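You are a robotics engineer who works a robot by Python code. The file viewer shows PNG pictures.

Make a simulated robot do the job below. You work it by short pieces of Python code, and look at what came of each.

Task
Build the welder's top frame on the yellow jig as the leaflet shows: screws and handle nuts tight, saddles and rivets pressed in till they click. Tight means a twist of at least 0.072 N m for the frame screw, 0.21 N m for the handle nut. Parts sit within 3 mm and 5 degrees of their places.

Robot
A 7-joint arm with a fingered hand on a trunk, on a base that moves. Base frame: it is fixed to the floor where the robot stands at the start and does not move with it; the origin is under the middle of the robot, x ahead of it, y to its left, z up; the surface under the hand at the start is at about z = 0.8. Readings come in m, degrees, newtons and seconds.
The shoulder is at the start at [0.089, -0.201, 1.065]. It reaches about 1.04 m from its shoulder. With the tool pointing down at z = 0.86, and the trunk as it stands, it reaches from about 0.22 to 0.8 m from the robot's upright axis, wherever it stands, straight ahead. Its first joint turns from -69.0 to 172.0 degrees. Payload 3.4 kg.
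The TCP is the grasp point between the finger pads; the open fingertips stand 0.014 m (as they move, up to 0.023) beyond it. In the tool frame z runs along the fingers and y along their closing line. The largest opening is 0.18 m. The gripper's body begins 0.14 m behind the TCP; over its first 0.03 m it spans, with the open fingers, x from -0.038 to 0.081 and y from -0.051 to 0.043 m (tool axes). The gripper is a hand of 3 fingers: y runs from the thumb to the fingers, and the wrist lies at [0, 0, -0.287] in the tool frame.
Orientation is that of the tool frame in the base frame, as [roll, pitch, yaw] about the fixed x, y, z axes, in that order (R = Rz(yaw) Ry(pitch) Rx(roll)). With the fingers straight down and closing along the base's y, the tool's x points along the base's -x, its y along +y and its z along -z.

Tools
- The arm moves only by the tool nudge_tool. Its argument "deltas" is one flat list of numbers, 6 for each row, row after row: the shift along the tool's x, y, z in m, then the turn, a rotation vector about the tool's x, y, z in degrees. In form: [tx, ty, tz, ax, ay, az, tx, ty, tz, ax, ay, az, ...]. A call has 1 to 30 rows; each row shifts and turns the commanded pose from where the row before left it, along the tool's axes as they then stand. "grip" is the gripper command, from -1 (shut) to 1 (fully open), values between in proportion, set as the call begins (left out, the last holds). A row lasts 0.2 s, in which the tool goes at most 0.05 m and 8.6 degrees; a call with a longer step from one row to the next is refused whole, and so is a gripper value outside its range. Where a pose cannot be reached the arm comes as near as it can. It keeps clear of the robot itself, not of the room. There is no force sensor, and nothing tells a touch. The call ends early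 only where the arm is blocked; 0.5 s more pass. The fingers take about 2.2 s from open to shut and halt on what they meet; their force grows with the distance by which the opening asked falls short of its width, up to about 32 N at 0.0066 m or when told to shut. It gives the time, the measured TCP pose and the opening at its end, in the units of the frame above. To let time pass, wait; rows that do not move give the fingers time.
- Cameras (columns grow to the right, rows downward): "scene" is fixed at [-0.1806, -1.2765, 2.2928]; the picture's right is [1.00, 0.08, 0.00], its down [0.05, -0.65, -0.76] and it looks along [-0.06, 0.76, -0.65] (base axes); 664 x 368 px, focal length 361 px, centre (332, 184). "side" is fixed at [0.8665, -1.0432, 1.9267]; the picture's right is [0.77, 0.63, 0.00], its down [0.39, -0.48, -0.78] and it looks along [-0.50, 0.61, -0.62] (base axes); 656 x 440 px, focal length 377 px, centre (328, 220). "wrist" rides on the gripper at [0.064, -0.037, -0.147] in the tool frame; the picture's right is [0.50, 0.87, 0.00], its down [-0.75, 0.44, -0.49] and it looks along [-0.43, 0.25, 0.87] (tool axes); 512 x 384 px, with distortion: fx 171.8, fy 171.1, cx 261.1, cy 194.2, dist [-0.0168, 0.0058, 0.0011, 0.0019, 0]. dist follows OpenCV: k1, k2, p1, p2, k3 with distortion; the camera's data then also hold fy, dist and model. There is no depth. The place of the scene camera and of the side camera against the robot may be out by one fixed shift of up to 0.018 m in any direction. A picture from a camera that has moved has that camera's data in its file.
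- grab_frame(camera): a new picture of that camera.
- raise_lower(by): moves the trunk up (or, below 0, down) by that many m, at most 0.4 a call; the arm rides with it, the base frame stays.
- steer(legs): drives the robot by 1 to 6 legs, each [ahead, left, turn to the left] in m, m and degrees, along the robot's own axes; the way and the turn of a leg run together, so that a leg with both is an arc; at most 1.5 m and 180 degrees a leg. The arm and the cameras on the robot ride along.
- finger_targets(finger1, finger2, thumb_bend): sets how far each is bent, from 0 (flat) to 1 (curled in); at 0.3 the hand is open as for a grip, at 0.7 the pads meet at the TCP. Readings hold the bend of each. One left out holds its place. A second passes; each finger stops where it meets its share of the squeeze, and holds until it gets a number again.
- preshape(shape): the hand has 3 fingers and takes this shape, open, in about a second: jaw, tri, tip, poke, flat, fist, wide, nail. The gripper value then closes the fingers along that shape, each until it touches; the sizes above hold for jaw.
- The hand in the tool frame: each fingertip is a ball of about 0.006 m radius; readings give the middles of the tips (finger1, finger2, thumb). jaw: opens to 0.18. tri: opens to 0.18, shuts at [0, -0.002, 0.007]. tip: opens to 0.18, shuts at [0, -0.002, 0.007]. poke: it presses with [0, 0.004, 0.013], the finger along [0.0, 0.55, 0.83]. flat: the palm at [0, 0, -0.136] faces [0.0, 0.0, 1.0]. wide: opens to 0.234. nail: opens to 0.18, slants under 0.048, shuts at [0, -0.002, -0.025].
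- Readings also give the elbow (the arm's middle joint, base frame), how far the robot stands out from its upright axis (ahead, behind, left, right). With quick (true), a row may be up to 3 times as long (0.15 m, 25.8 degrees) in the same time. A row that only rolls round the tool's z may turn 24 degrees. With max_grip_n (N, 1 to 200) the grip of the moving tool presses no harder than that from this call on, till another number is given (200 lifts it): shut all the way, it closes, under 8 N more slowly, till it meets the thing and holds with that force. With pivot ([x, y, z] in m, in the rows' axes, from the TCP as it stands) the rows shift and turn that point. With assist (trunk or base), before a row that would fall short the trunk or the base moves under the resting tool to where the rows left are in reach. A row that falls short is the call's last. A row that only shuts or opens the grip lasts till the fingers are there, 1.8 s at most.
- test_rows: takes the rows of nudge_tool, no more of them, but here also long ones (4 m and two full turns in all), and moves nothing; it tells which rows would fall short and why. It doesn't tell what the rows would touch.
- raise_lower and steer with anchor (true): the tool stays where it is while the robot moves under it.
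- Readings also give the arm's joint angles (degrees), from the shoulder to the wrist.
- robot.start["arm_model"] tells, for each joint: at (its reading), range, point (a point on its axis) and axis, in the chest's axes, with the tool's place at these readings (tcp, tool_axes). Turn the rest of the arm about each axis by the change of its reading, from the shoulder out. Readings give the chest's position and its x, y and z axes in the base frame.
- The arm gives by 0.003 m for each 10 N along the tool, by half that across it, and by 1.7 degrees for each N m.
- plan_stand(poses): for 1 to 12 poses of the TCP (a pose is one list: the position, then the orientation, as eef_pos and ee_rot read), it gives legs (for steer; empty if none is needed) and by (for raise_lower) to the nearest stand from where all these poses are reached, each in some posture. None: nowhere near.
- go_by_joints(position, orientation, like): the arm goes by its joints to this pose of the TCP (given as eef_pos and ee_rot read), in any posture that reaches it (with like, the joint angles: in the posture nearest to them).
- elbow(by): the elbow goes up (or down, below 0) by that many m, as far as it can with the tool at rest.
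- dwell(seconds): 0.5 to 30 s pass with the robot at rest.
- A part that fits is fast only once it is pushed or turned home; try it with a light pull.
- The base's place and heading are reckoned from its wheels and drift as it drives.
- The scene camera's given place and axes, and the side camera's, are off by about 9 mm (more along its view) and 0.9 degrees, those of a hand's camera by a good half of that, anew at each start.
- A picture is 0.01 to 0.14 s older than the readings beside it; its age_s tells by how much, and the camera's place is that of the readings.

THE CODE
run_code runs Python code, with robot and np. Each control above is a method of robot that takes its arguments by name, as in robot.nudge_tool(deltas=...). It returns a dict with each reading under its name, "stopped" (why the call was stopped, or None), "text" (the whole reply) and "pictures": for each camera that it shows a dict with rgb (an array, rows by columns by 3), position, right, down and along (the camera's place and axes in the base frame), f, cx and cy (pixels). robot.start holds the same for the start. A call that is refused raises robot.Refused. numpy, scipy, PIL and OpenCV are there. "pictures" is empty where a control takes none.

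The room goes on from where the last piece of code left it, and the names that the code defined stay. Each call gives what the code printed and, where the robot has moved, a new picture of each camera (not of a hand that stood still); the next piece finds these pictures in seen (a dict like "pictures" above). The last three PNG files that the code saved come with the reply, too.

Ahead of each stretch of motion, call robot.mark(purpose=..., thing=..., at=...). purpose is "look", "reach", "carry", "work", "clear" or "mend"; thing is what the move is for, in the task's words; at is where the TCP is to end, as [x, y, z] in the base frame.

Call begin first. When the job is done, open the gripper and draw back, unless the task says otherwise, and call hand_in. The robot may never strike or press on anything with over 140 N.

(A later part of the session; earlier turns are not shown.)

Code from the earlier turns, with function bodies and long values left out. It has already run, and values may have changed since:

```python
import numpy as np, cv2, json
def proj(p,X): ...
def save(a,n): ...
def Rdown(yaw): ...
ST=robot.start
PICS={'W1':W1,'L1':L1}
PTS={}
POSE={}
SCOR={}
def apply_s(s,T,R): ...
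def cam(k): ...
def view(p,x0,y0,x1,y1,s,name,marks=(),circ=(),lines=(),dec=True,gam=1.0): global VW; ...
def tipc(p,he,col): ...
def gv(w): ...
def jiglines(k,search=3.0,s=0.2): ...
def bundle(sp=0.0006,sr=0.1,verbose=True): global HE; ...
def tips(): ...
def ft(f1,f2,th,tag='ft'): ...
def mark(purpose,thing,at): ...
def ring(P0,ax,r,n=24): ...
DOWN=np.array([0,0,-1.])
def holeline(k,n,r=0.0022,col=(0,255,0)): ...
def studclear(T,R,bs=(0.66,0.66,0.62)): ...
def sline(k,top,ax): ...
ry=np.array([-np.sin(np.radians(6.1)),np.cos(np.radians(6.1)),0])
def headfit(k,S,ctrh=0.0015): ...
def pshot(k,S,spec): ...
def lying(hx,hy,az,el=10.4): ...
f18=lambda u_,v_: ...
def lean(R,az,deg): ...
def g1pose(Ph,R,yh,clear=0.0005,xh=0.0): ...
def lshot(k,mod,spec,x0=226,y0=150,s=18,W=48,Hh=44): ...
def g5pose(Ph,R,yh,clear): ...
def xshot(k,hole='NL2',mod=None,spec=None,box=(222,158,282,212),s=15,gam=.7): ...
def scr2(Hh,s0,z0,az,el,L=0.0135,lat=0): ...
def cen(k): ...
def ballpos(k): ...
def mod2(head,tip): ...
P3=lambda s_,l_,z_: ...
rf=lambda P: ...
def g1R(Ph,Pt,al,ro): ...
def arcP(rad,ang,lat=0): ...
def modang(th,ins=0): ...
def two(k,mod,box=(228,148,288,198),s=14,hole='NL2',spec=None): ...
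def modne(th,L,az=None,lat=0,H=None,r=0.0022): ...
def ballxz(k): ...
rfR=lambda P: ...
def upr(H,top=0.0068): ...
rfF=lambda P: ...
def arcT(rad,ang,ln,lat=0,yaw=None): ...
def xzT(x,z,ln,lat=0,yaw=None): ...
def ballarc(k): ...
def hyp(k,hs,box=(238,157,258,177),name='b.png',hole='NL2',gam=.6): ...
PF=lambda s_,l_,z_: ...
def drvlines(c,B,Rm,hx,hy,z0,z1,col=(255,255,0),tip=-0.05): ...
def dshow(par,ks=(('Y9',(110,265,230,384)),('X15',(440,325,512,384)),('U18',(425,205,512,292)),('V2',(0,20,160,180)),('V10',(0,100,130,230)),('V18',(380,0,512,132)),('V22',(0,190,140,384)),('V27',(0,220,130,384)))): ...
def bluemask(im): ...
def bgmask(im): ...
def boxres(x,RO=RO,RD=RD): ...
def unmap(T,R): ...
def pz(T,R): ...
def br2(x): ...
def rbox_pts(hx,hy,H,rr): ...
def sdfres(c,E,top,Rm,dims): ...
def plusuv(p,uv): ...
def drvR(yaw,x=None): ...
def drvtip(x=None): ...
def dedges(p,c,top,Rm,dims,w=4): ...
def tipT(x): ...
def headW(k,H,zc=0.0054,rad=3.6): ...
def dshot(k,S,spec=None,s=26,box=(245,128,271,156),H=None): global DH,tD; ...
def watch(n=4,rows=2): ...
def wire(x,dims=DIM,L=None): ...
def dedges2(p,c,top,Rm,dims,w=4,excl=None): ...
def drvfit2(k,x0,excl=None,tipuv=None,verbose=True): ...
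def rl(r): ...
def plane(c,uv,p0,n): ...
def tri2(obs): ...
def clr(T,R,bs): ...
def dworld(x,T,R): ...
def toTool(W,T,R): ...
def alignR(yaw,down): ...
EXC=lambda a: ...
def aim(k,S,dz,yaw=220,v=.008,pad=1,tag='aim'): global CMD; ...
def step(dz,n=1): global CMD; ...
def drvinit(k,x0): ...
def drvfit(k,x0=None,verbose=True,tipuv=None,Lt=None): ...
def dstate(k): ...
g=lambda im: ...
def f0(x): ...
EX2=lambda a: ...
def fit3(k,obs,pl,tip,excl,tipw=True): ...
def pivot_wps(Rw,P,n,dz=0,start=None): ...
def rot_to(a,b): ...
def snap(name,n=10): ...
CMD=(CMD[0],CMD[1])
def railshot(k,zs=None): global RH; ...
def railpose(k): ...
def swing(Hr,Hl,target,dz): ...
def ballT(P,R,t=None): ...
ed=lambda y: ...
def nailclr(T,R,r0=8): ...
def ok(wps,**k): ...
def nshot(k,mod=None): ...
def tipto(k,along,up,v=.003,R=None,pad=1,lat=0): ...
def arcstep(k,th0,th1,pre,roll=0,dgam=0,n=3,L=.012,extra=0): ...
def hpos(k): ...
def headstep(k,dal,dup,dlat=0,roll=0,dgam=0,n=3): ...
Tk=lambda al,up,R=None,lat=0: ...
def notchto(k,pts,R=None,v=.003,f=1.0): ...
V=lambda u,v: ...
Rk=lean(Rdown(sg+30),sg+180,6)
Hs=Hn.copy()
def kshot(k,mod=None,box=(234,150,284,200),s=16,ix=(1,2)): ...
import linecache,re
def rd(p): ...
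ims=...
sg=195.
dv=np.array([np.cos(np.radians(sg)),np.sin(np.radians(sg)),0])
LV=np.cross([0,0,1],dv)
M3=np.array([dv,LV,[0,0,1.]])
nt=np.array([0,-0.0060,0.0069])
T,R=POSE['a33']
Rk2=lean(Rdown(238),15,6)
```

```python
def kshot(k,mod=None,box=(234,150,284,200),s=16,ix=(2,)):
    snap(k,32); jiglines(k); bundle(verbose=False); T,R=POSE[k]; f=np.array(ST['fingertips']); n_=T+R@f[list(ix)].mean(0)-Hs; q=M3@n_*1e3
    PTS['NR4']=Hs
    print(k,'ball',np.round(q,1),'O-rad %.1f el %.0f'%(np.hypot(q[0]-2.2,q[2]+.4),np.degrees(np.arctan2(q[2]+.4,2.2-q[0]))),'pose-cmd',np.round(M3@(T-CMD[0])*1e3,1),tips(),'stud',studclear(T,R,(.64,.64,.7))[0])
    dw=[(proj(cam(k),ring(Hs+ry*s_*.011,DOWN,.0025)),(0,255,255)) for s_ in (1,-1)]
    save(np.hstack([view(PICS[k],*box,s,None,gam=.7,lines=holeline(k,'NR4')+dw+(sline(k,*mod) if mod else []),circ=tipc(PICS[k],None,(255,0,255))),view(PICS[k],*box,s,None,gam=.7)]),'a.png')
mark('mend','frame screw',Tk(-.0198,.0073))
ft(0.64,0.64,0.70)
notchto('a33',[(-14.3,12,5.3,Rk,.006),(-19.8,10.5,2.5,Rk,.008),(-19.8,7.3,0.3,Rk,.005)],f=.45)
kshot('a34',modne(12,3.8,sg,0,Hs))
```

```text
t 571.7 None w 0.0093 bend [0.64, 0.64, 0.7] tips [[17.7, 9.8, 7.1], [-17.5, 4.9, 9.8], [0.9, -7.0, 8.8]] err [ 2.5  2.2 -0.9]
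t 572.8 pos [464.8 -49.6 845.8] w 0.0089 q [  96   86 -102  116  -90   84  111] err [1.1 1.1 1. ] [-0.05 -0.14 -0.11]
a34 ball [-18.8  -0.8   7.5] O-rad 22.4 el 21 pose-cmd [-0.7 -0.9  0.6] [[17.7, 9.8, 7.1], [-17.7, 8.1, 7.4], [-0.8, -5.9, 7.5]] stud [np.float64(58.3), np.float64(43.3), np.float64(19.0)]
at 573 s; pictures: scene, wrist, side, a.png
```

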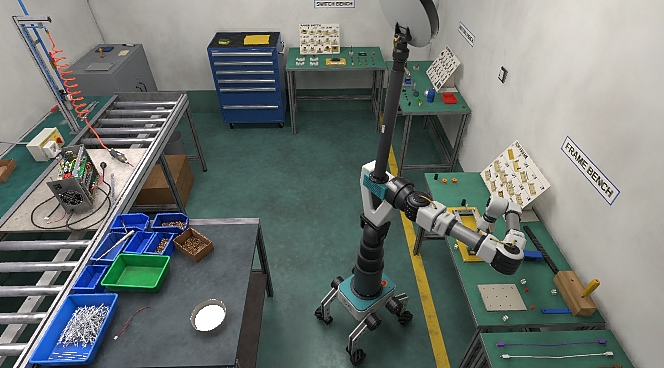

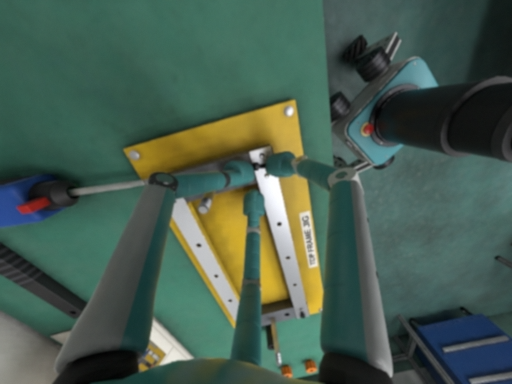

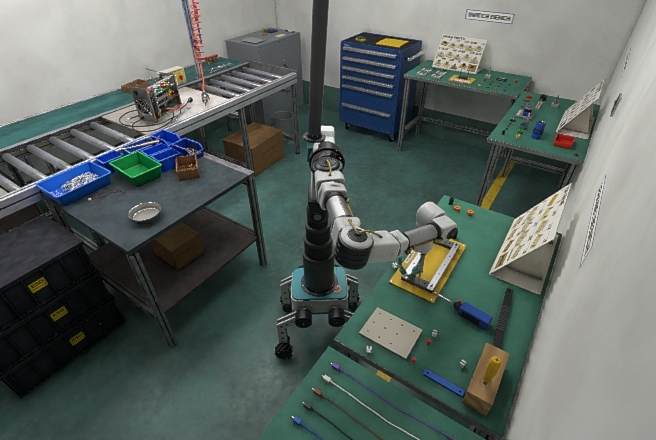

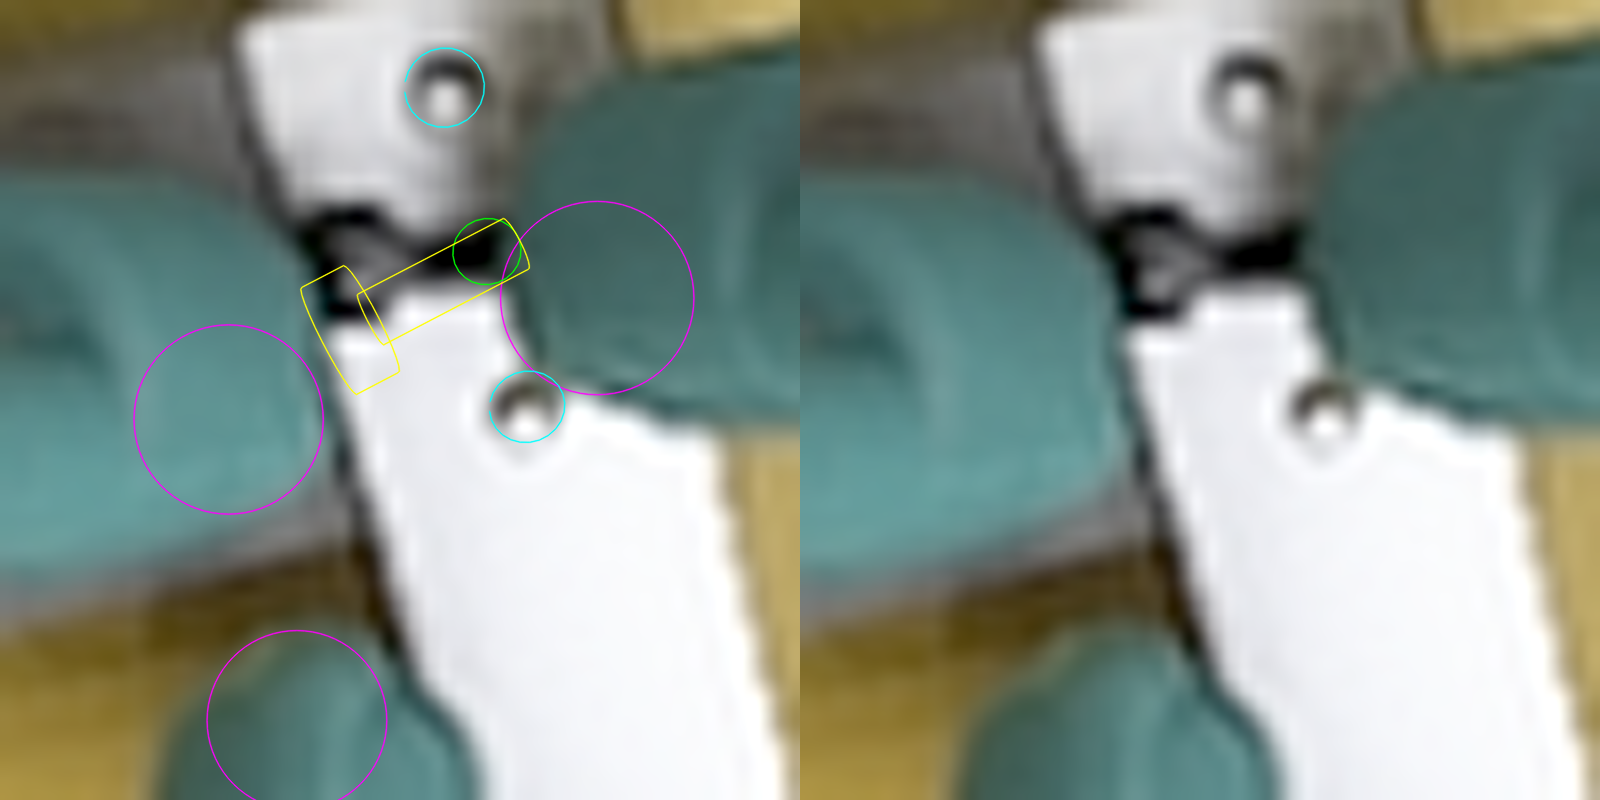

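```python
hyp('a34',[(12,4.3,175,0,Hs),(12,4.3,170,0,Hs)],box=(247,154,273,180),hole='NR4',name='a.png',gam=.7)
```

```text
at 573 s; pictures: a.png
```

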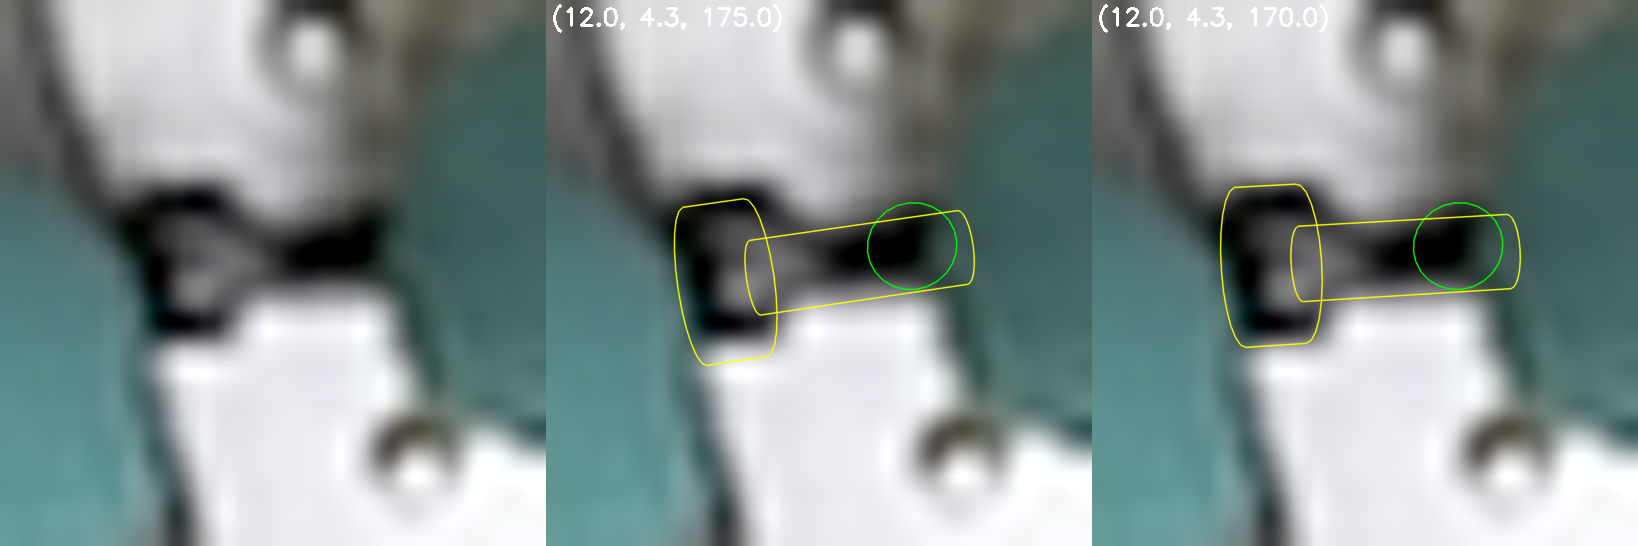

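```python
sg=170.; dv=np.array([np.cos(np.radians(sg)),np.sin(np.radians(sg)),0]); LV=np.cross([0,0,1],dv); M3=np.array([dv,LV,[0,0,1.]])
nt=np.array([-0.0004,-0.0060,0.0072])
T,R=POSE['a34']; print(np.round(M3@(T+R@nt-Hs)*1e3,1))
Rk=lean(Rdown(240),-10,6)
print(np.array(studclear(Tk(-.0195,.007,Rk),Rk,(.64,.64,.7))[0]),np.array(studclear(Tk(-.0195,.007,Rk,-.004),Rk,(.64,.64,.7))[0]))
notchto('a34',[(-19.3,7.3,-4.5,lean(Rdown(235),10,6),.006),(-19.3,7.0,0.3,Rk,.006),(-15.6,6.9,0,Rk,.003)],f=1)
kshot('a35',modne(12,4.3,sg,0,Hs))
```

```text
[-16.6  -8.3   7.8]
[58.3 41.  24.4] [56.6 41.8 20.6]
t 574.4 pos [461.9 -58.2 844.9] w 0.0093 q [  95   90 -102  118  -90   82  100] err [1.  1.7 0.7] [-0.07 -0.52 -0.27]
a35 ball [-16.5   0.3   6.8] O-rad 20.1 el 21 pose-cmd [-0.5 -2.   1. ] [[17.7, 9.8, 7.1], [-16.9, 10.8, 7.5], [0.4, -7.0, 7.7]] stud [np.float64(61.2), np.float64(44.6), np.float64(24.9)]
at 574 s; pictures: scene, wrist, side, a.png
```

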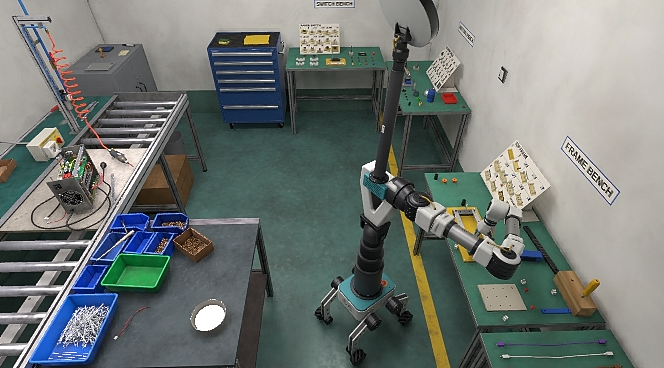

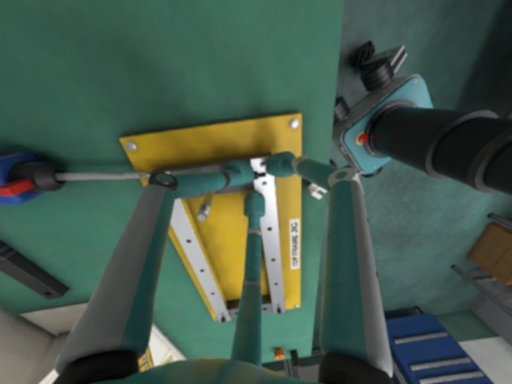

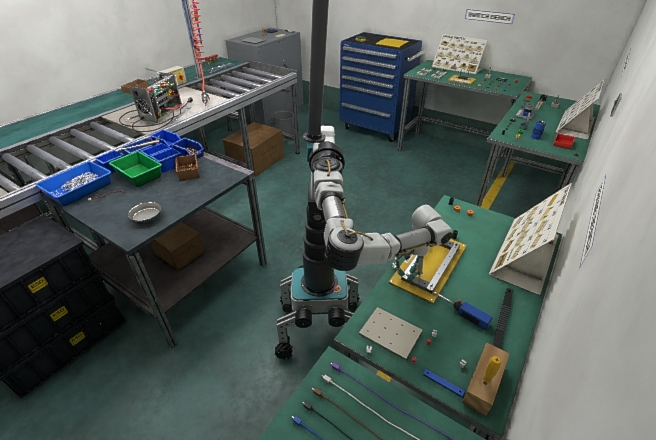

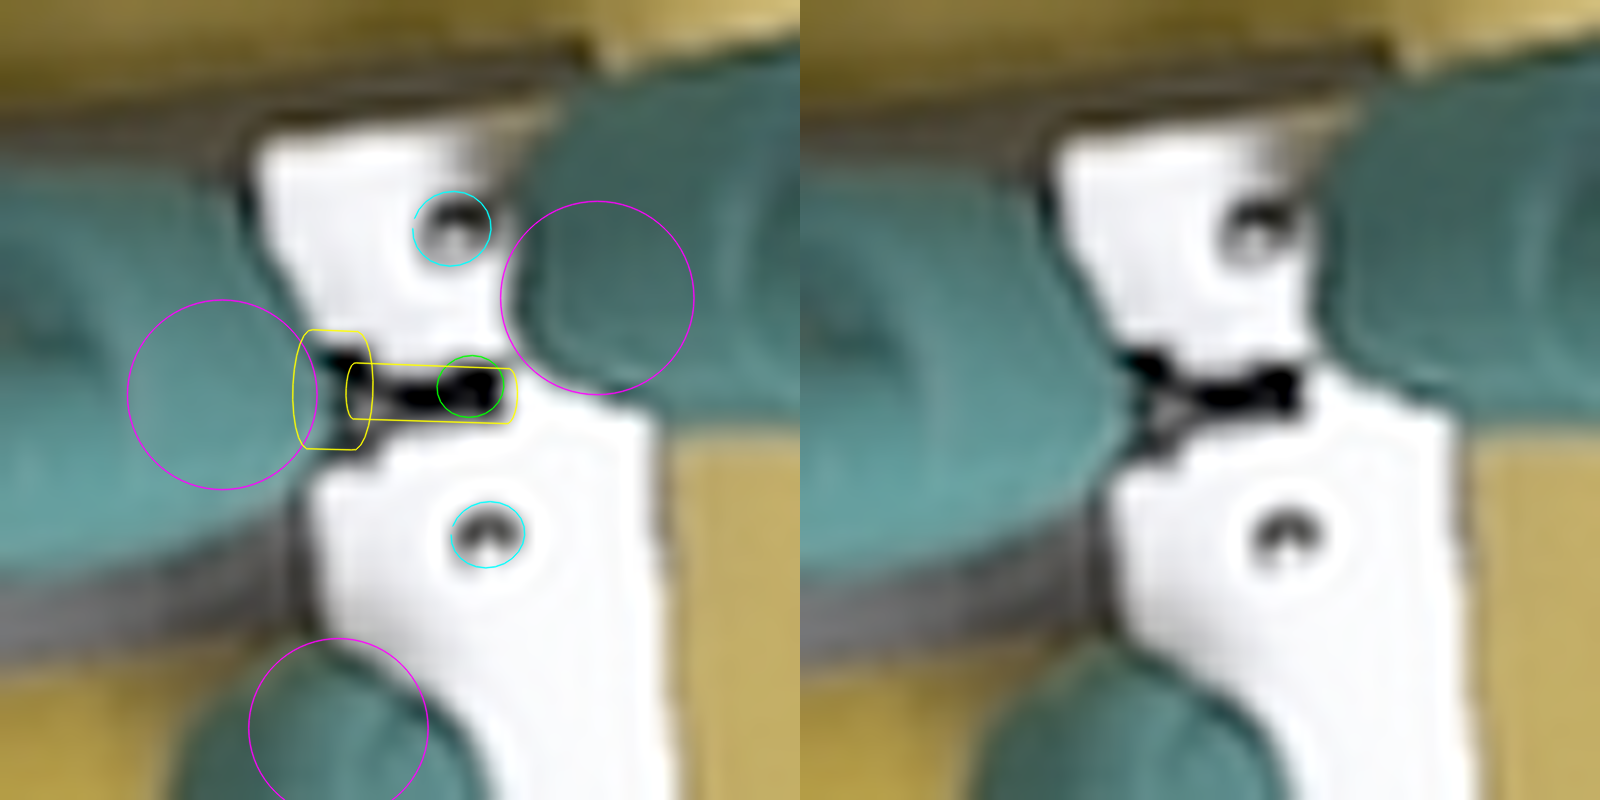

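```python
def oa(rad,el,lat=0,v=.004): return (2.2-rad*np.cos(np.radians(el)),-.4+rad*np.sin(np.radians(el)),lat,Rk,v)
notchto('a35',[oa(18.9,26,-.4),oa(18.8,33,-.5),oa(18.6,40,-.4)])
kshot('a36',modne(40,3.4,sg,0,Hs))
```

```text
t 575.8 pos [458.8 -57.9 848.7] w 0.0093 q [  95   90 -101  118  -90   82  100] err [1.8 1.8 0.2] [-0.02 -0.43 -0.37]
a36 ball [-13.3   0.7  10.7] O-rad 19.1 el 36 pose-cmd [-1.1 -2.   0.8] [[17.7, 9.8, 7.1], [-16.9, 10.8, 7.5], [0.4, -7.0, 7.7]] stud [np.float64(64.4), np.float64(47.7), np.float64(26.4)]
at 576 s; pictures: scene, wrist, side, a.png
```

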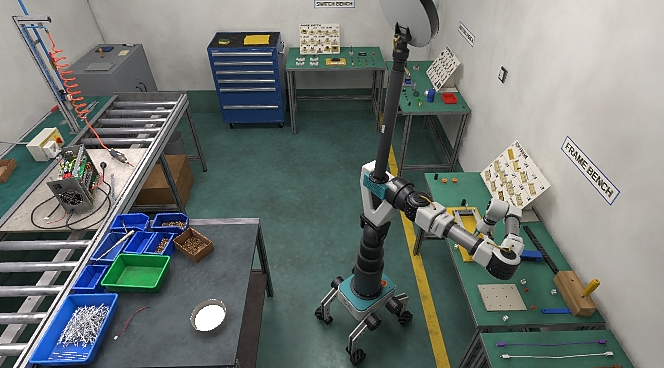

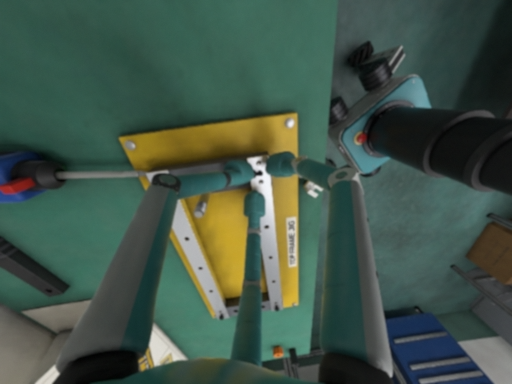

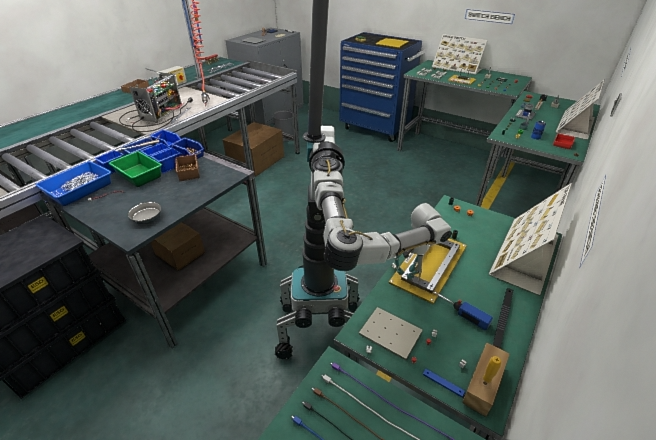

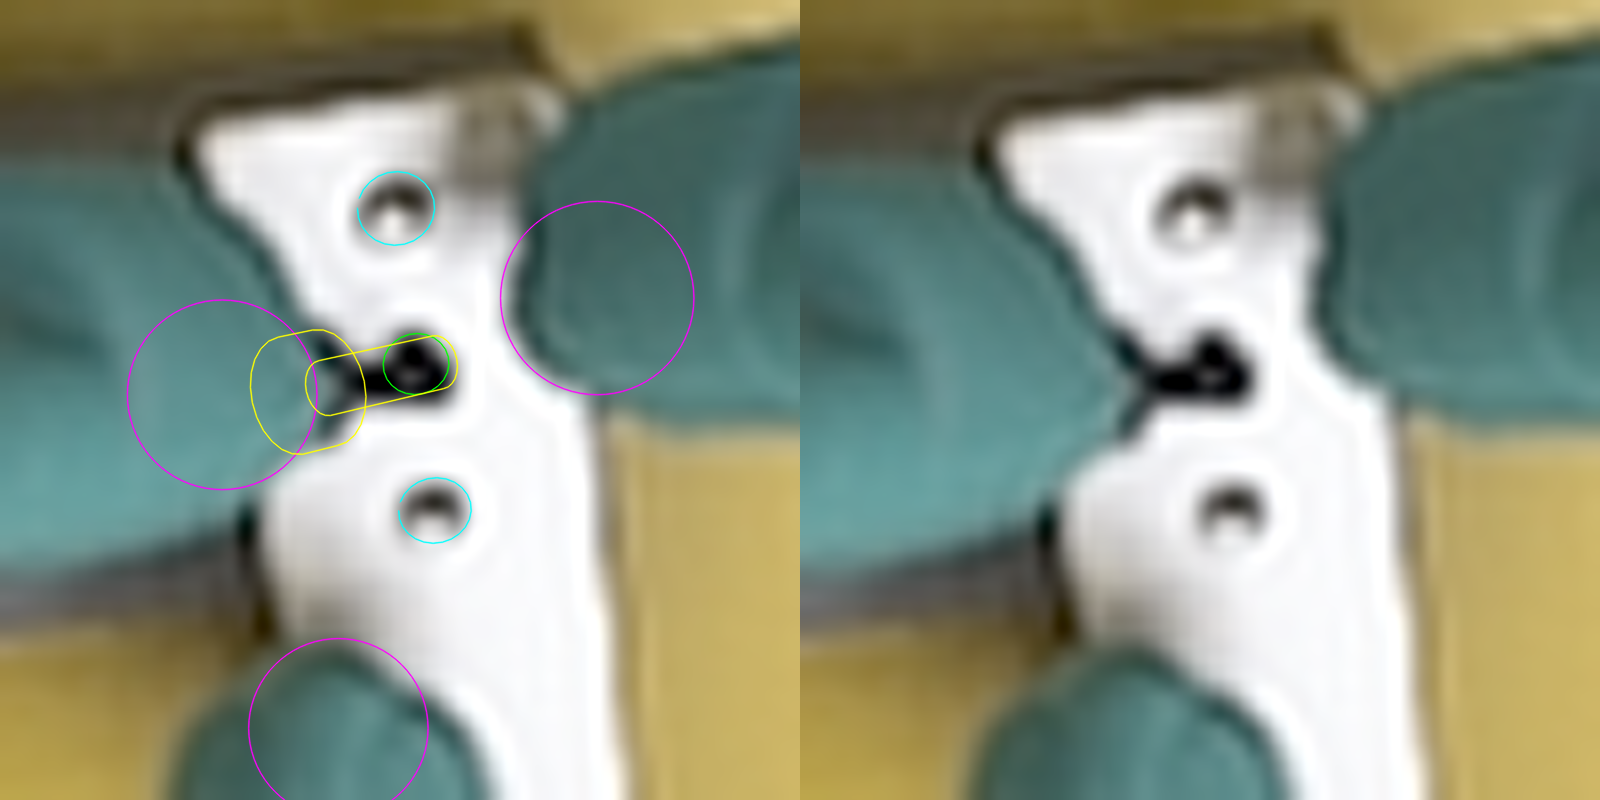

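```python
hyp('a36',[(12,4.3,173,0,Hs),(30,3.8,172,0,Hs)],box=(244,160,270,186),hole='NR4',name='a.png',gam=.9)
hyp('a35',[(12,4.3,173,0,Hs),(18,4.2,172,0,Hs)],box=(244,160,270,186),hole='NR4',name='b.png',gam=.9)
```

```text
at 576 s; pictures: a.png, b.png
```

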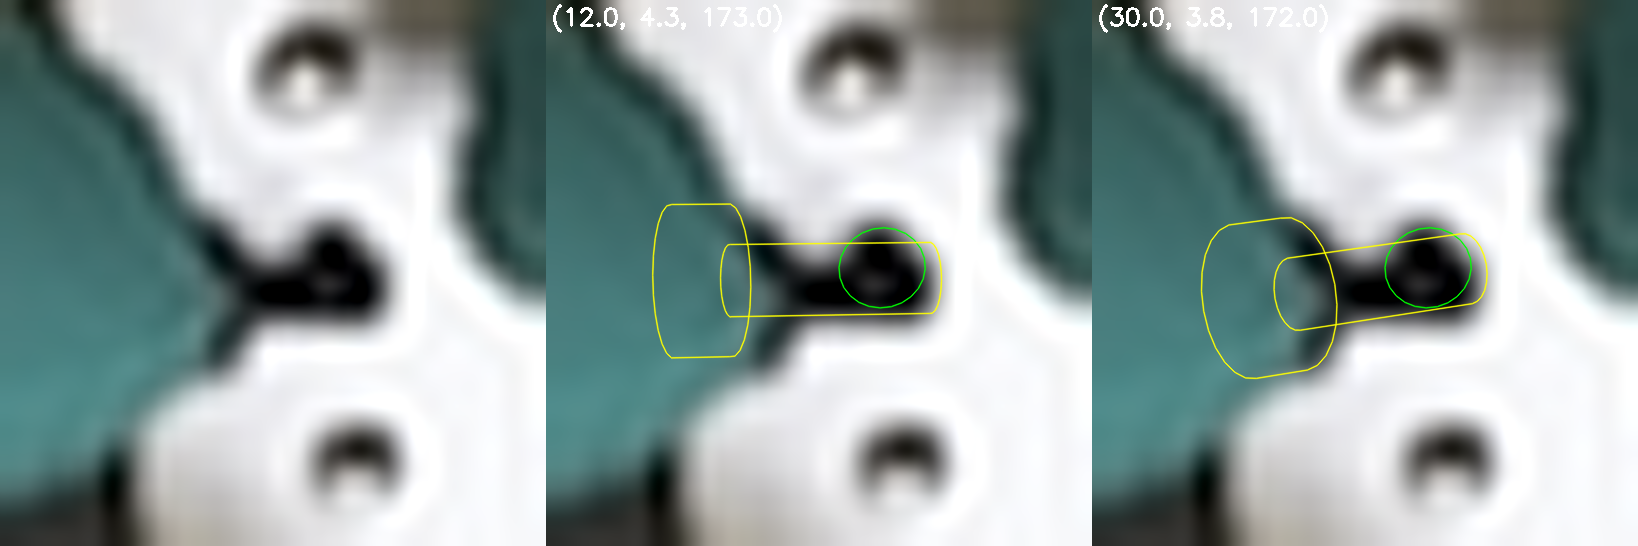

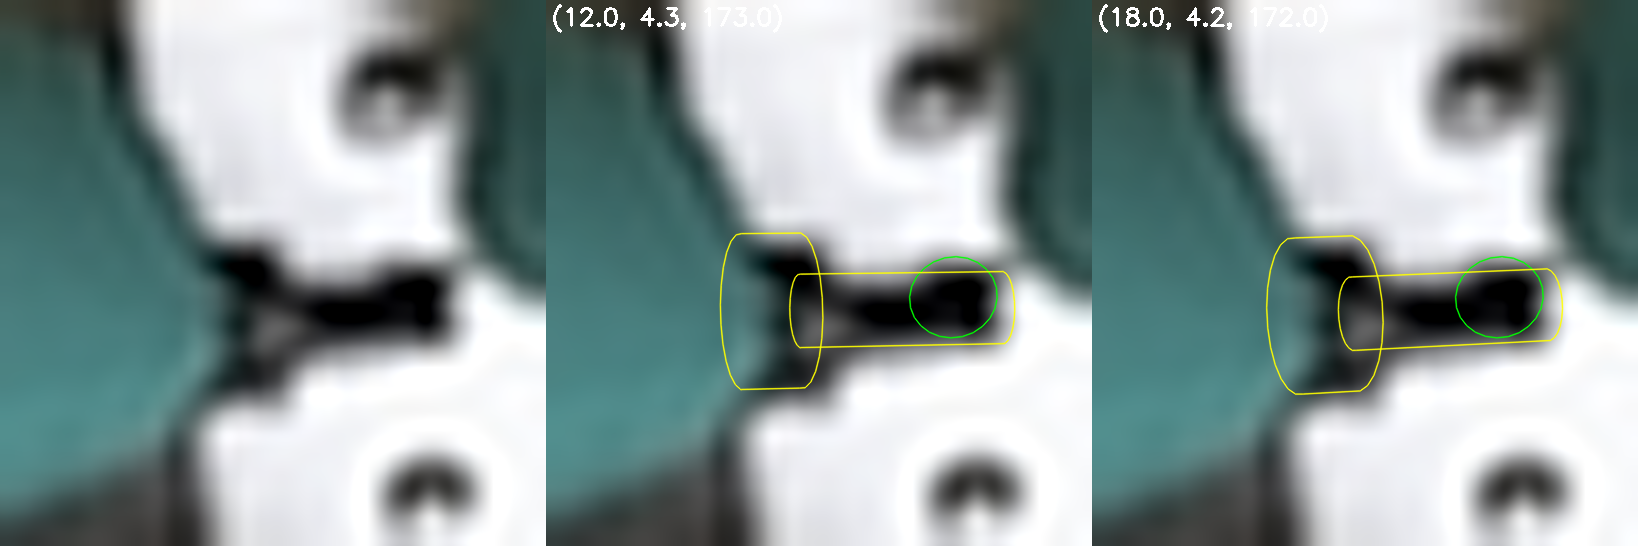

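```python
nt=np.array([0.0003,-0.0067,0.0075])
notchto('a36',[(-16.6,10.6,0.3,Rk,.004),(-16,13.0,0,Rk,.005),(-14.6,14.2,0,Rk,.005)])
kshot('a37',modne(15,4.0,sg,0,Hs))
```

```text
t 577.2 pos [460.  -57.1 851.6] w 0.0092 q [  95   90 -101  118  -89   82  100] err [ 1.3  2.4 -0.2] [-0.02 -0.43 -0.37]
a37 ball [-14.7   0.   13.7] O-rad 22.0 el 40 pose-cmd [-1.  -2.2  0.4] [[17.7, 9.8, 7.1], [-16.9, 10.8, 7.5], [0.4, -7.0, 7.7]] stud [np.float64(62.8), np.float64(46.4), np.float64(25.2)]
at 577 s; pictures: scene, wrist, side, a.png
```

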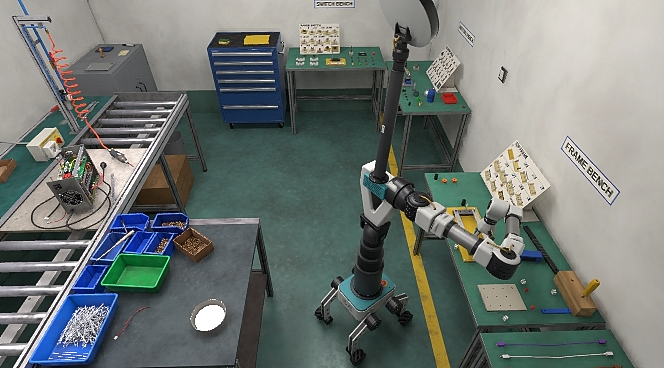

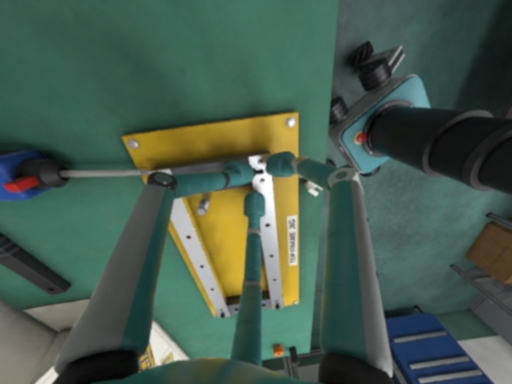

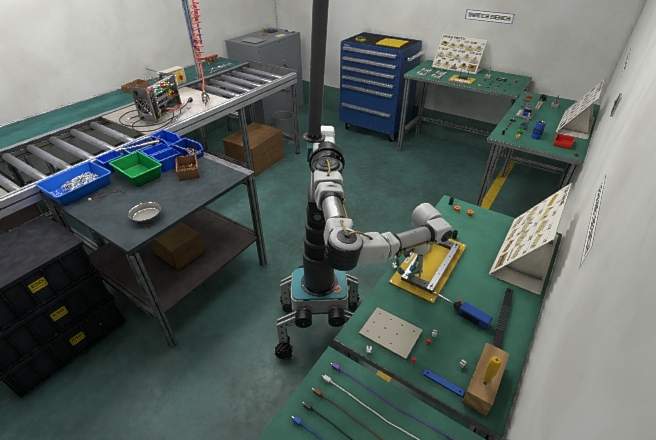

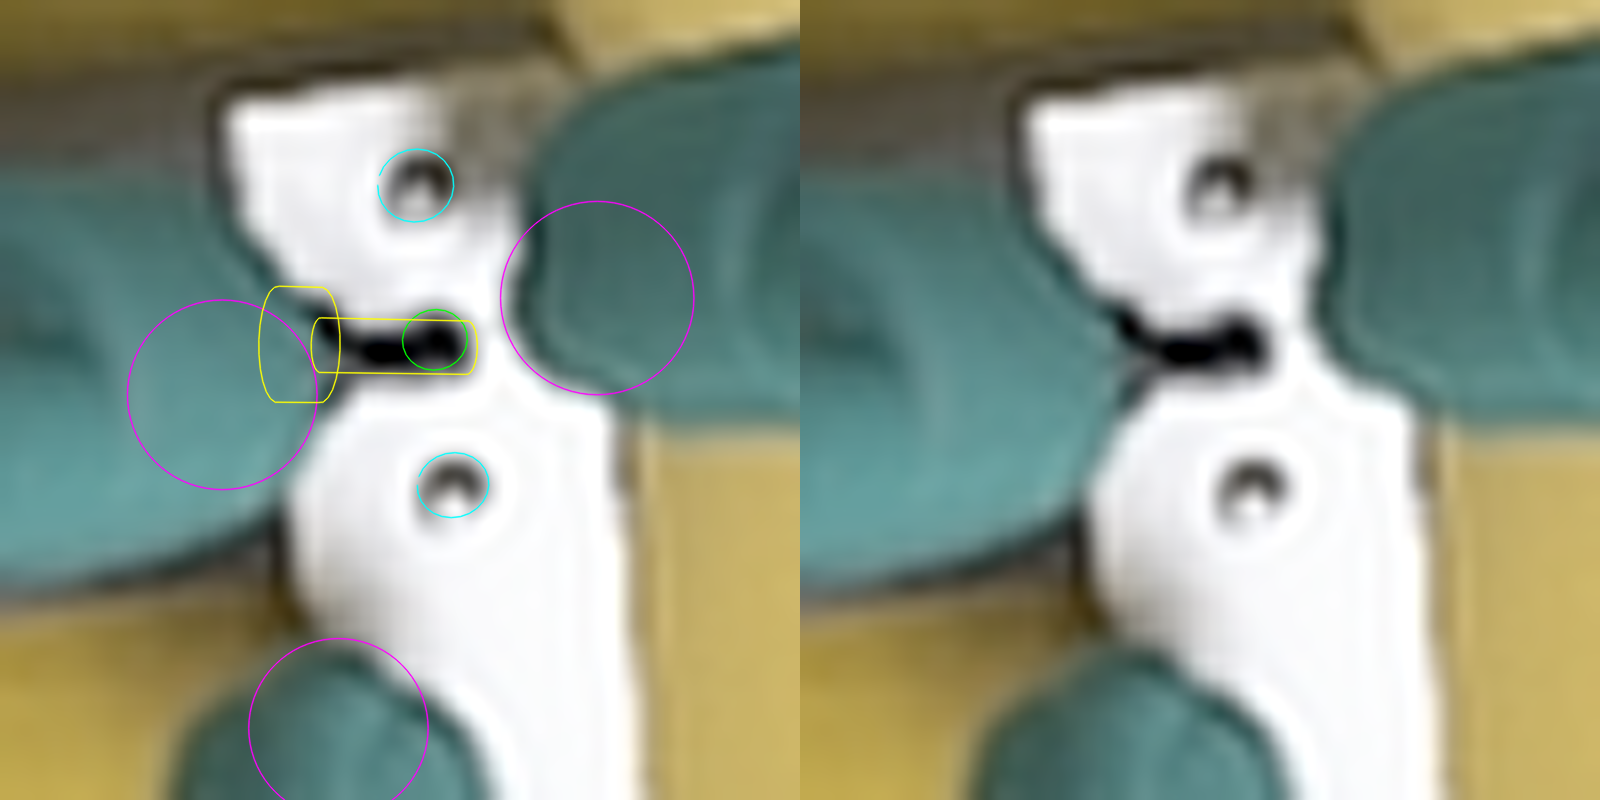

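```python
nt=np.array([0.0004,-0.0070,0.0077])
def Bp(th,d=1.3,be=55,lat=0,v=.004):
    a=np.radians(th+18.4); b=np.radians(be)
    return (1.55-(14.2-d)*np.cos(a)-5.7*np.cos(b),(14.2-d)*np.sin(a)+5.7*np.sin(b),lat,Rk,v)
print([np.round(Bp(t)[:2],1) for t in (15,25,40,55)])
notchto('a37',[Bp(15,0,lat=-.8),Bp(16,1.5,lat=-.8,v=.003),Bp(24,1.7,lat=-.8),Bp(32,1.8,lat=-.7),Bp(41,1.9,lat=-.6)])
kshot('a38',modne(40,3.3,sg+2,0,Hs))
hyp('a38',[(15,4.0,173,0,Hs),(40,3.3,172,0,Hs)],box=(241,158,267,184),hole='NR4',name='b.png',gam=.9)
```

```text
[array([-12.5,  11.8]), array([-11.1,  13.5]), array([-8.5, 15.7]), array([-5.4, 17. ])]
t 579.2 pos [452.7 -56.1 855.6] w 0.0094 q [  95   90 -100  119  -89   83  101] err [0.5 1.6 2.2] [-0.02 -0.43 -0.37]
a38 ball [-7.9 -0.9 16.5] O-rad 19.7 el 59 pose-cmd [-1.2 -2.1  1.8] [[17.7, 9.8, 7.1], [-16.9, 10.8, 7.5], [0.1, -6.5, 7.9]] stud [np.float64(68.6), np.float64(52.9), np.float64(27.0)]
at 579 s; pictures: scene, wrist, side, a.png, b.png
```

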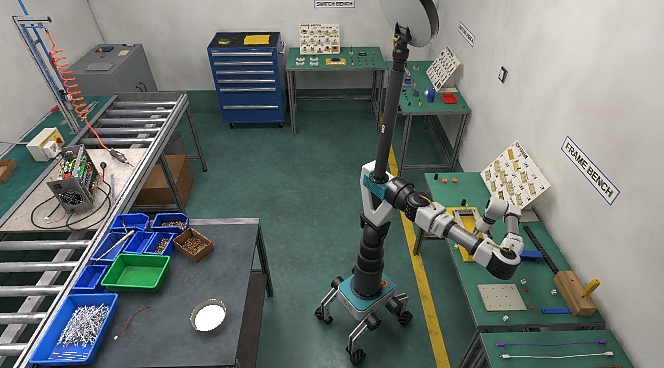

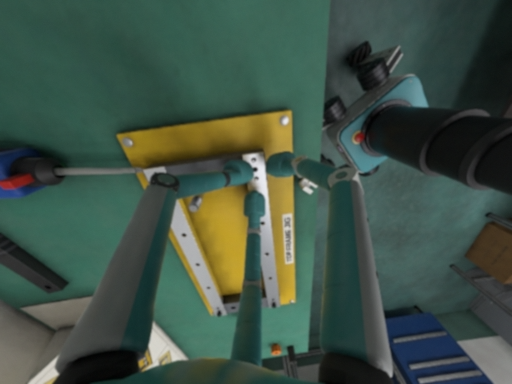

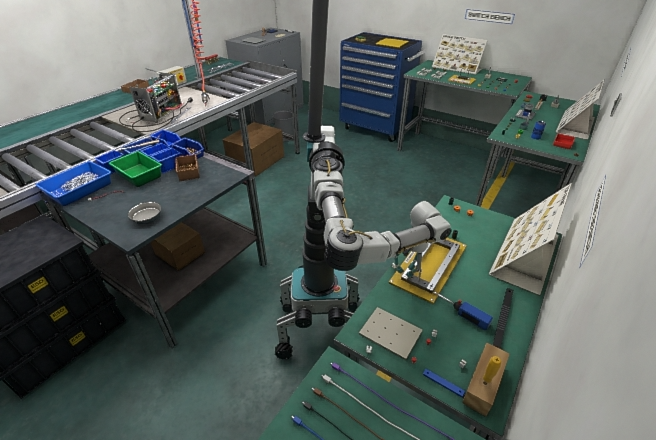

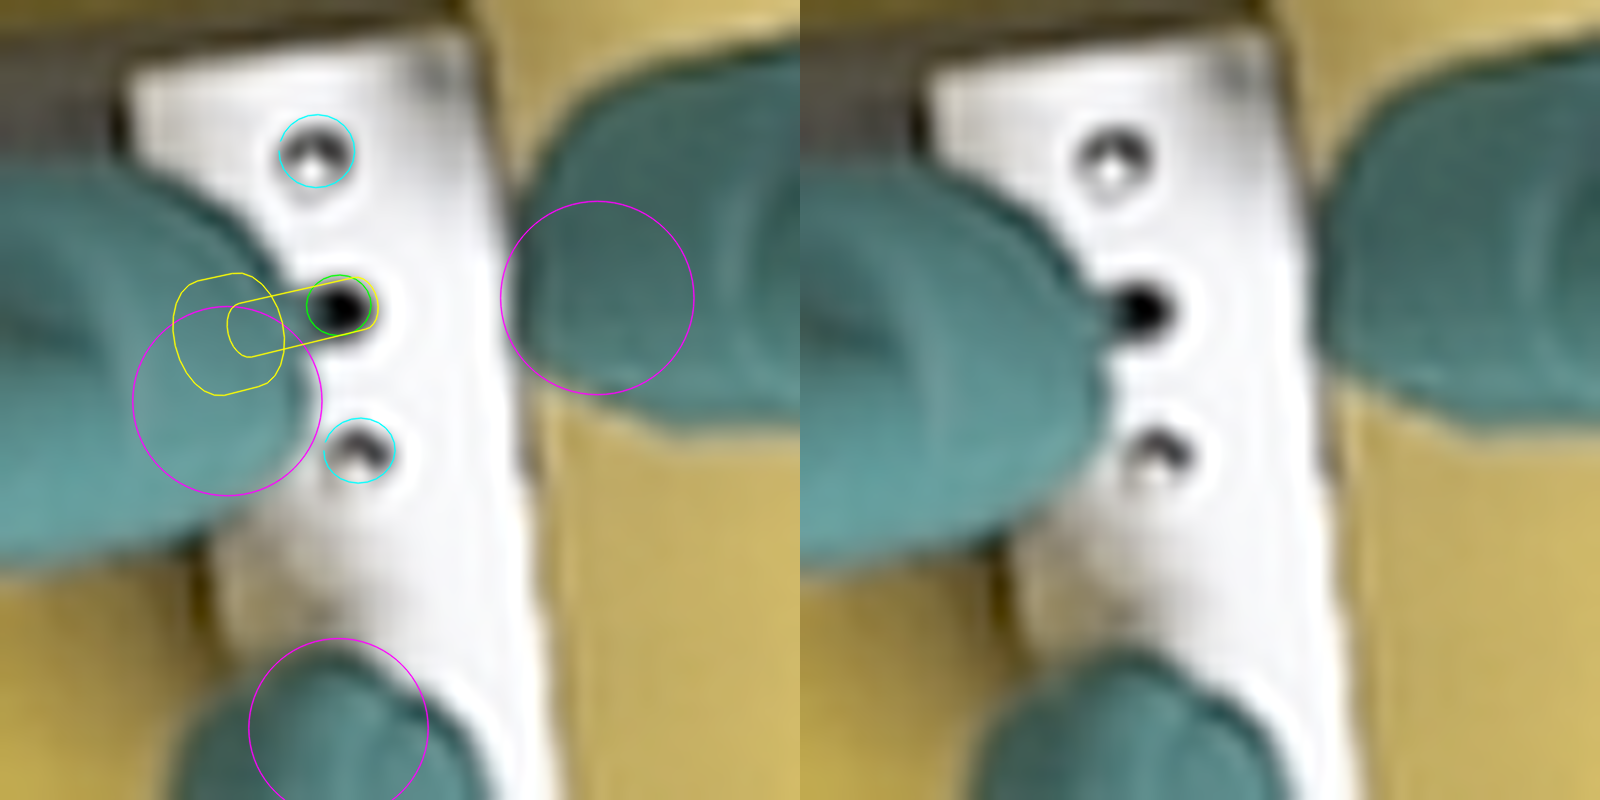

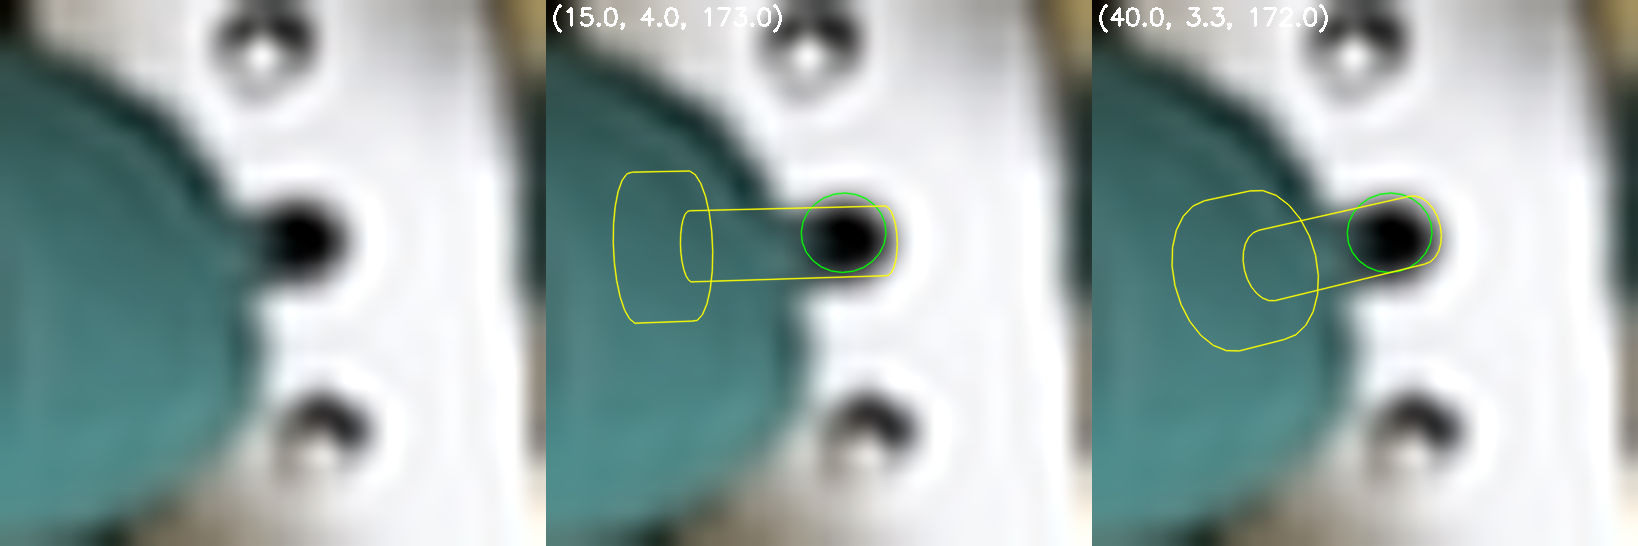

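```python
nt=np.array([0.0001,-0.0065,0.0079])
notchto('a38',[(-6.2,16.4,-.6,Rk,.003),(-4.3,16.0,-.4,Rk,.003),(-2.8,14.6,-.2,Rk,.003)])
kshot('a39',modne(78,4.2,sg+2,0,Hs))
hyp('a39',[(15,4.0,173,0,Hs),(76,4.2,172,0,Hs)],box=(238,158,264,184),hole='NR4',name='b.png',gam=.9)
```

```text
t 580.1 pos [448.6 -54.9 852.2] w 0.0094 q [  95   90 -100  120  -90   82  102] err [1.5 2.7 0.7] [-0.02 -0.43 -0.37]
a39 ball [-2.6  0.  14.8] O-rad 15.9 el 73 pose-cmd [-0.7 -2.3  0.7] [[17.7, 9.8, 7.1], [-16.9, 10.8, 7.5], [0.5, -6.8, 6.7]] stud [np.float64(74.0), np.float64(58.3), np.float64(29.6)]
at 580 s; pictures: scene, wrist, side, a.png, b.png
```

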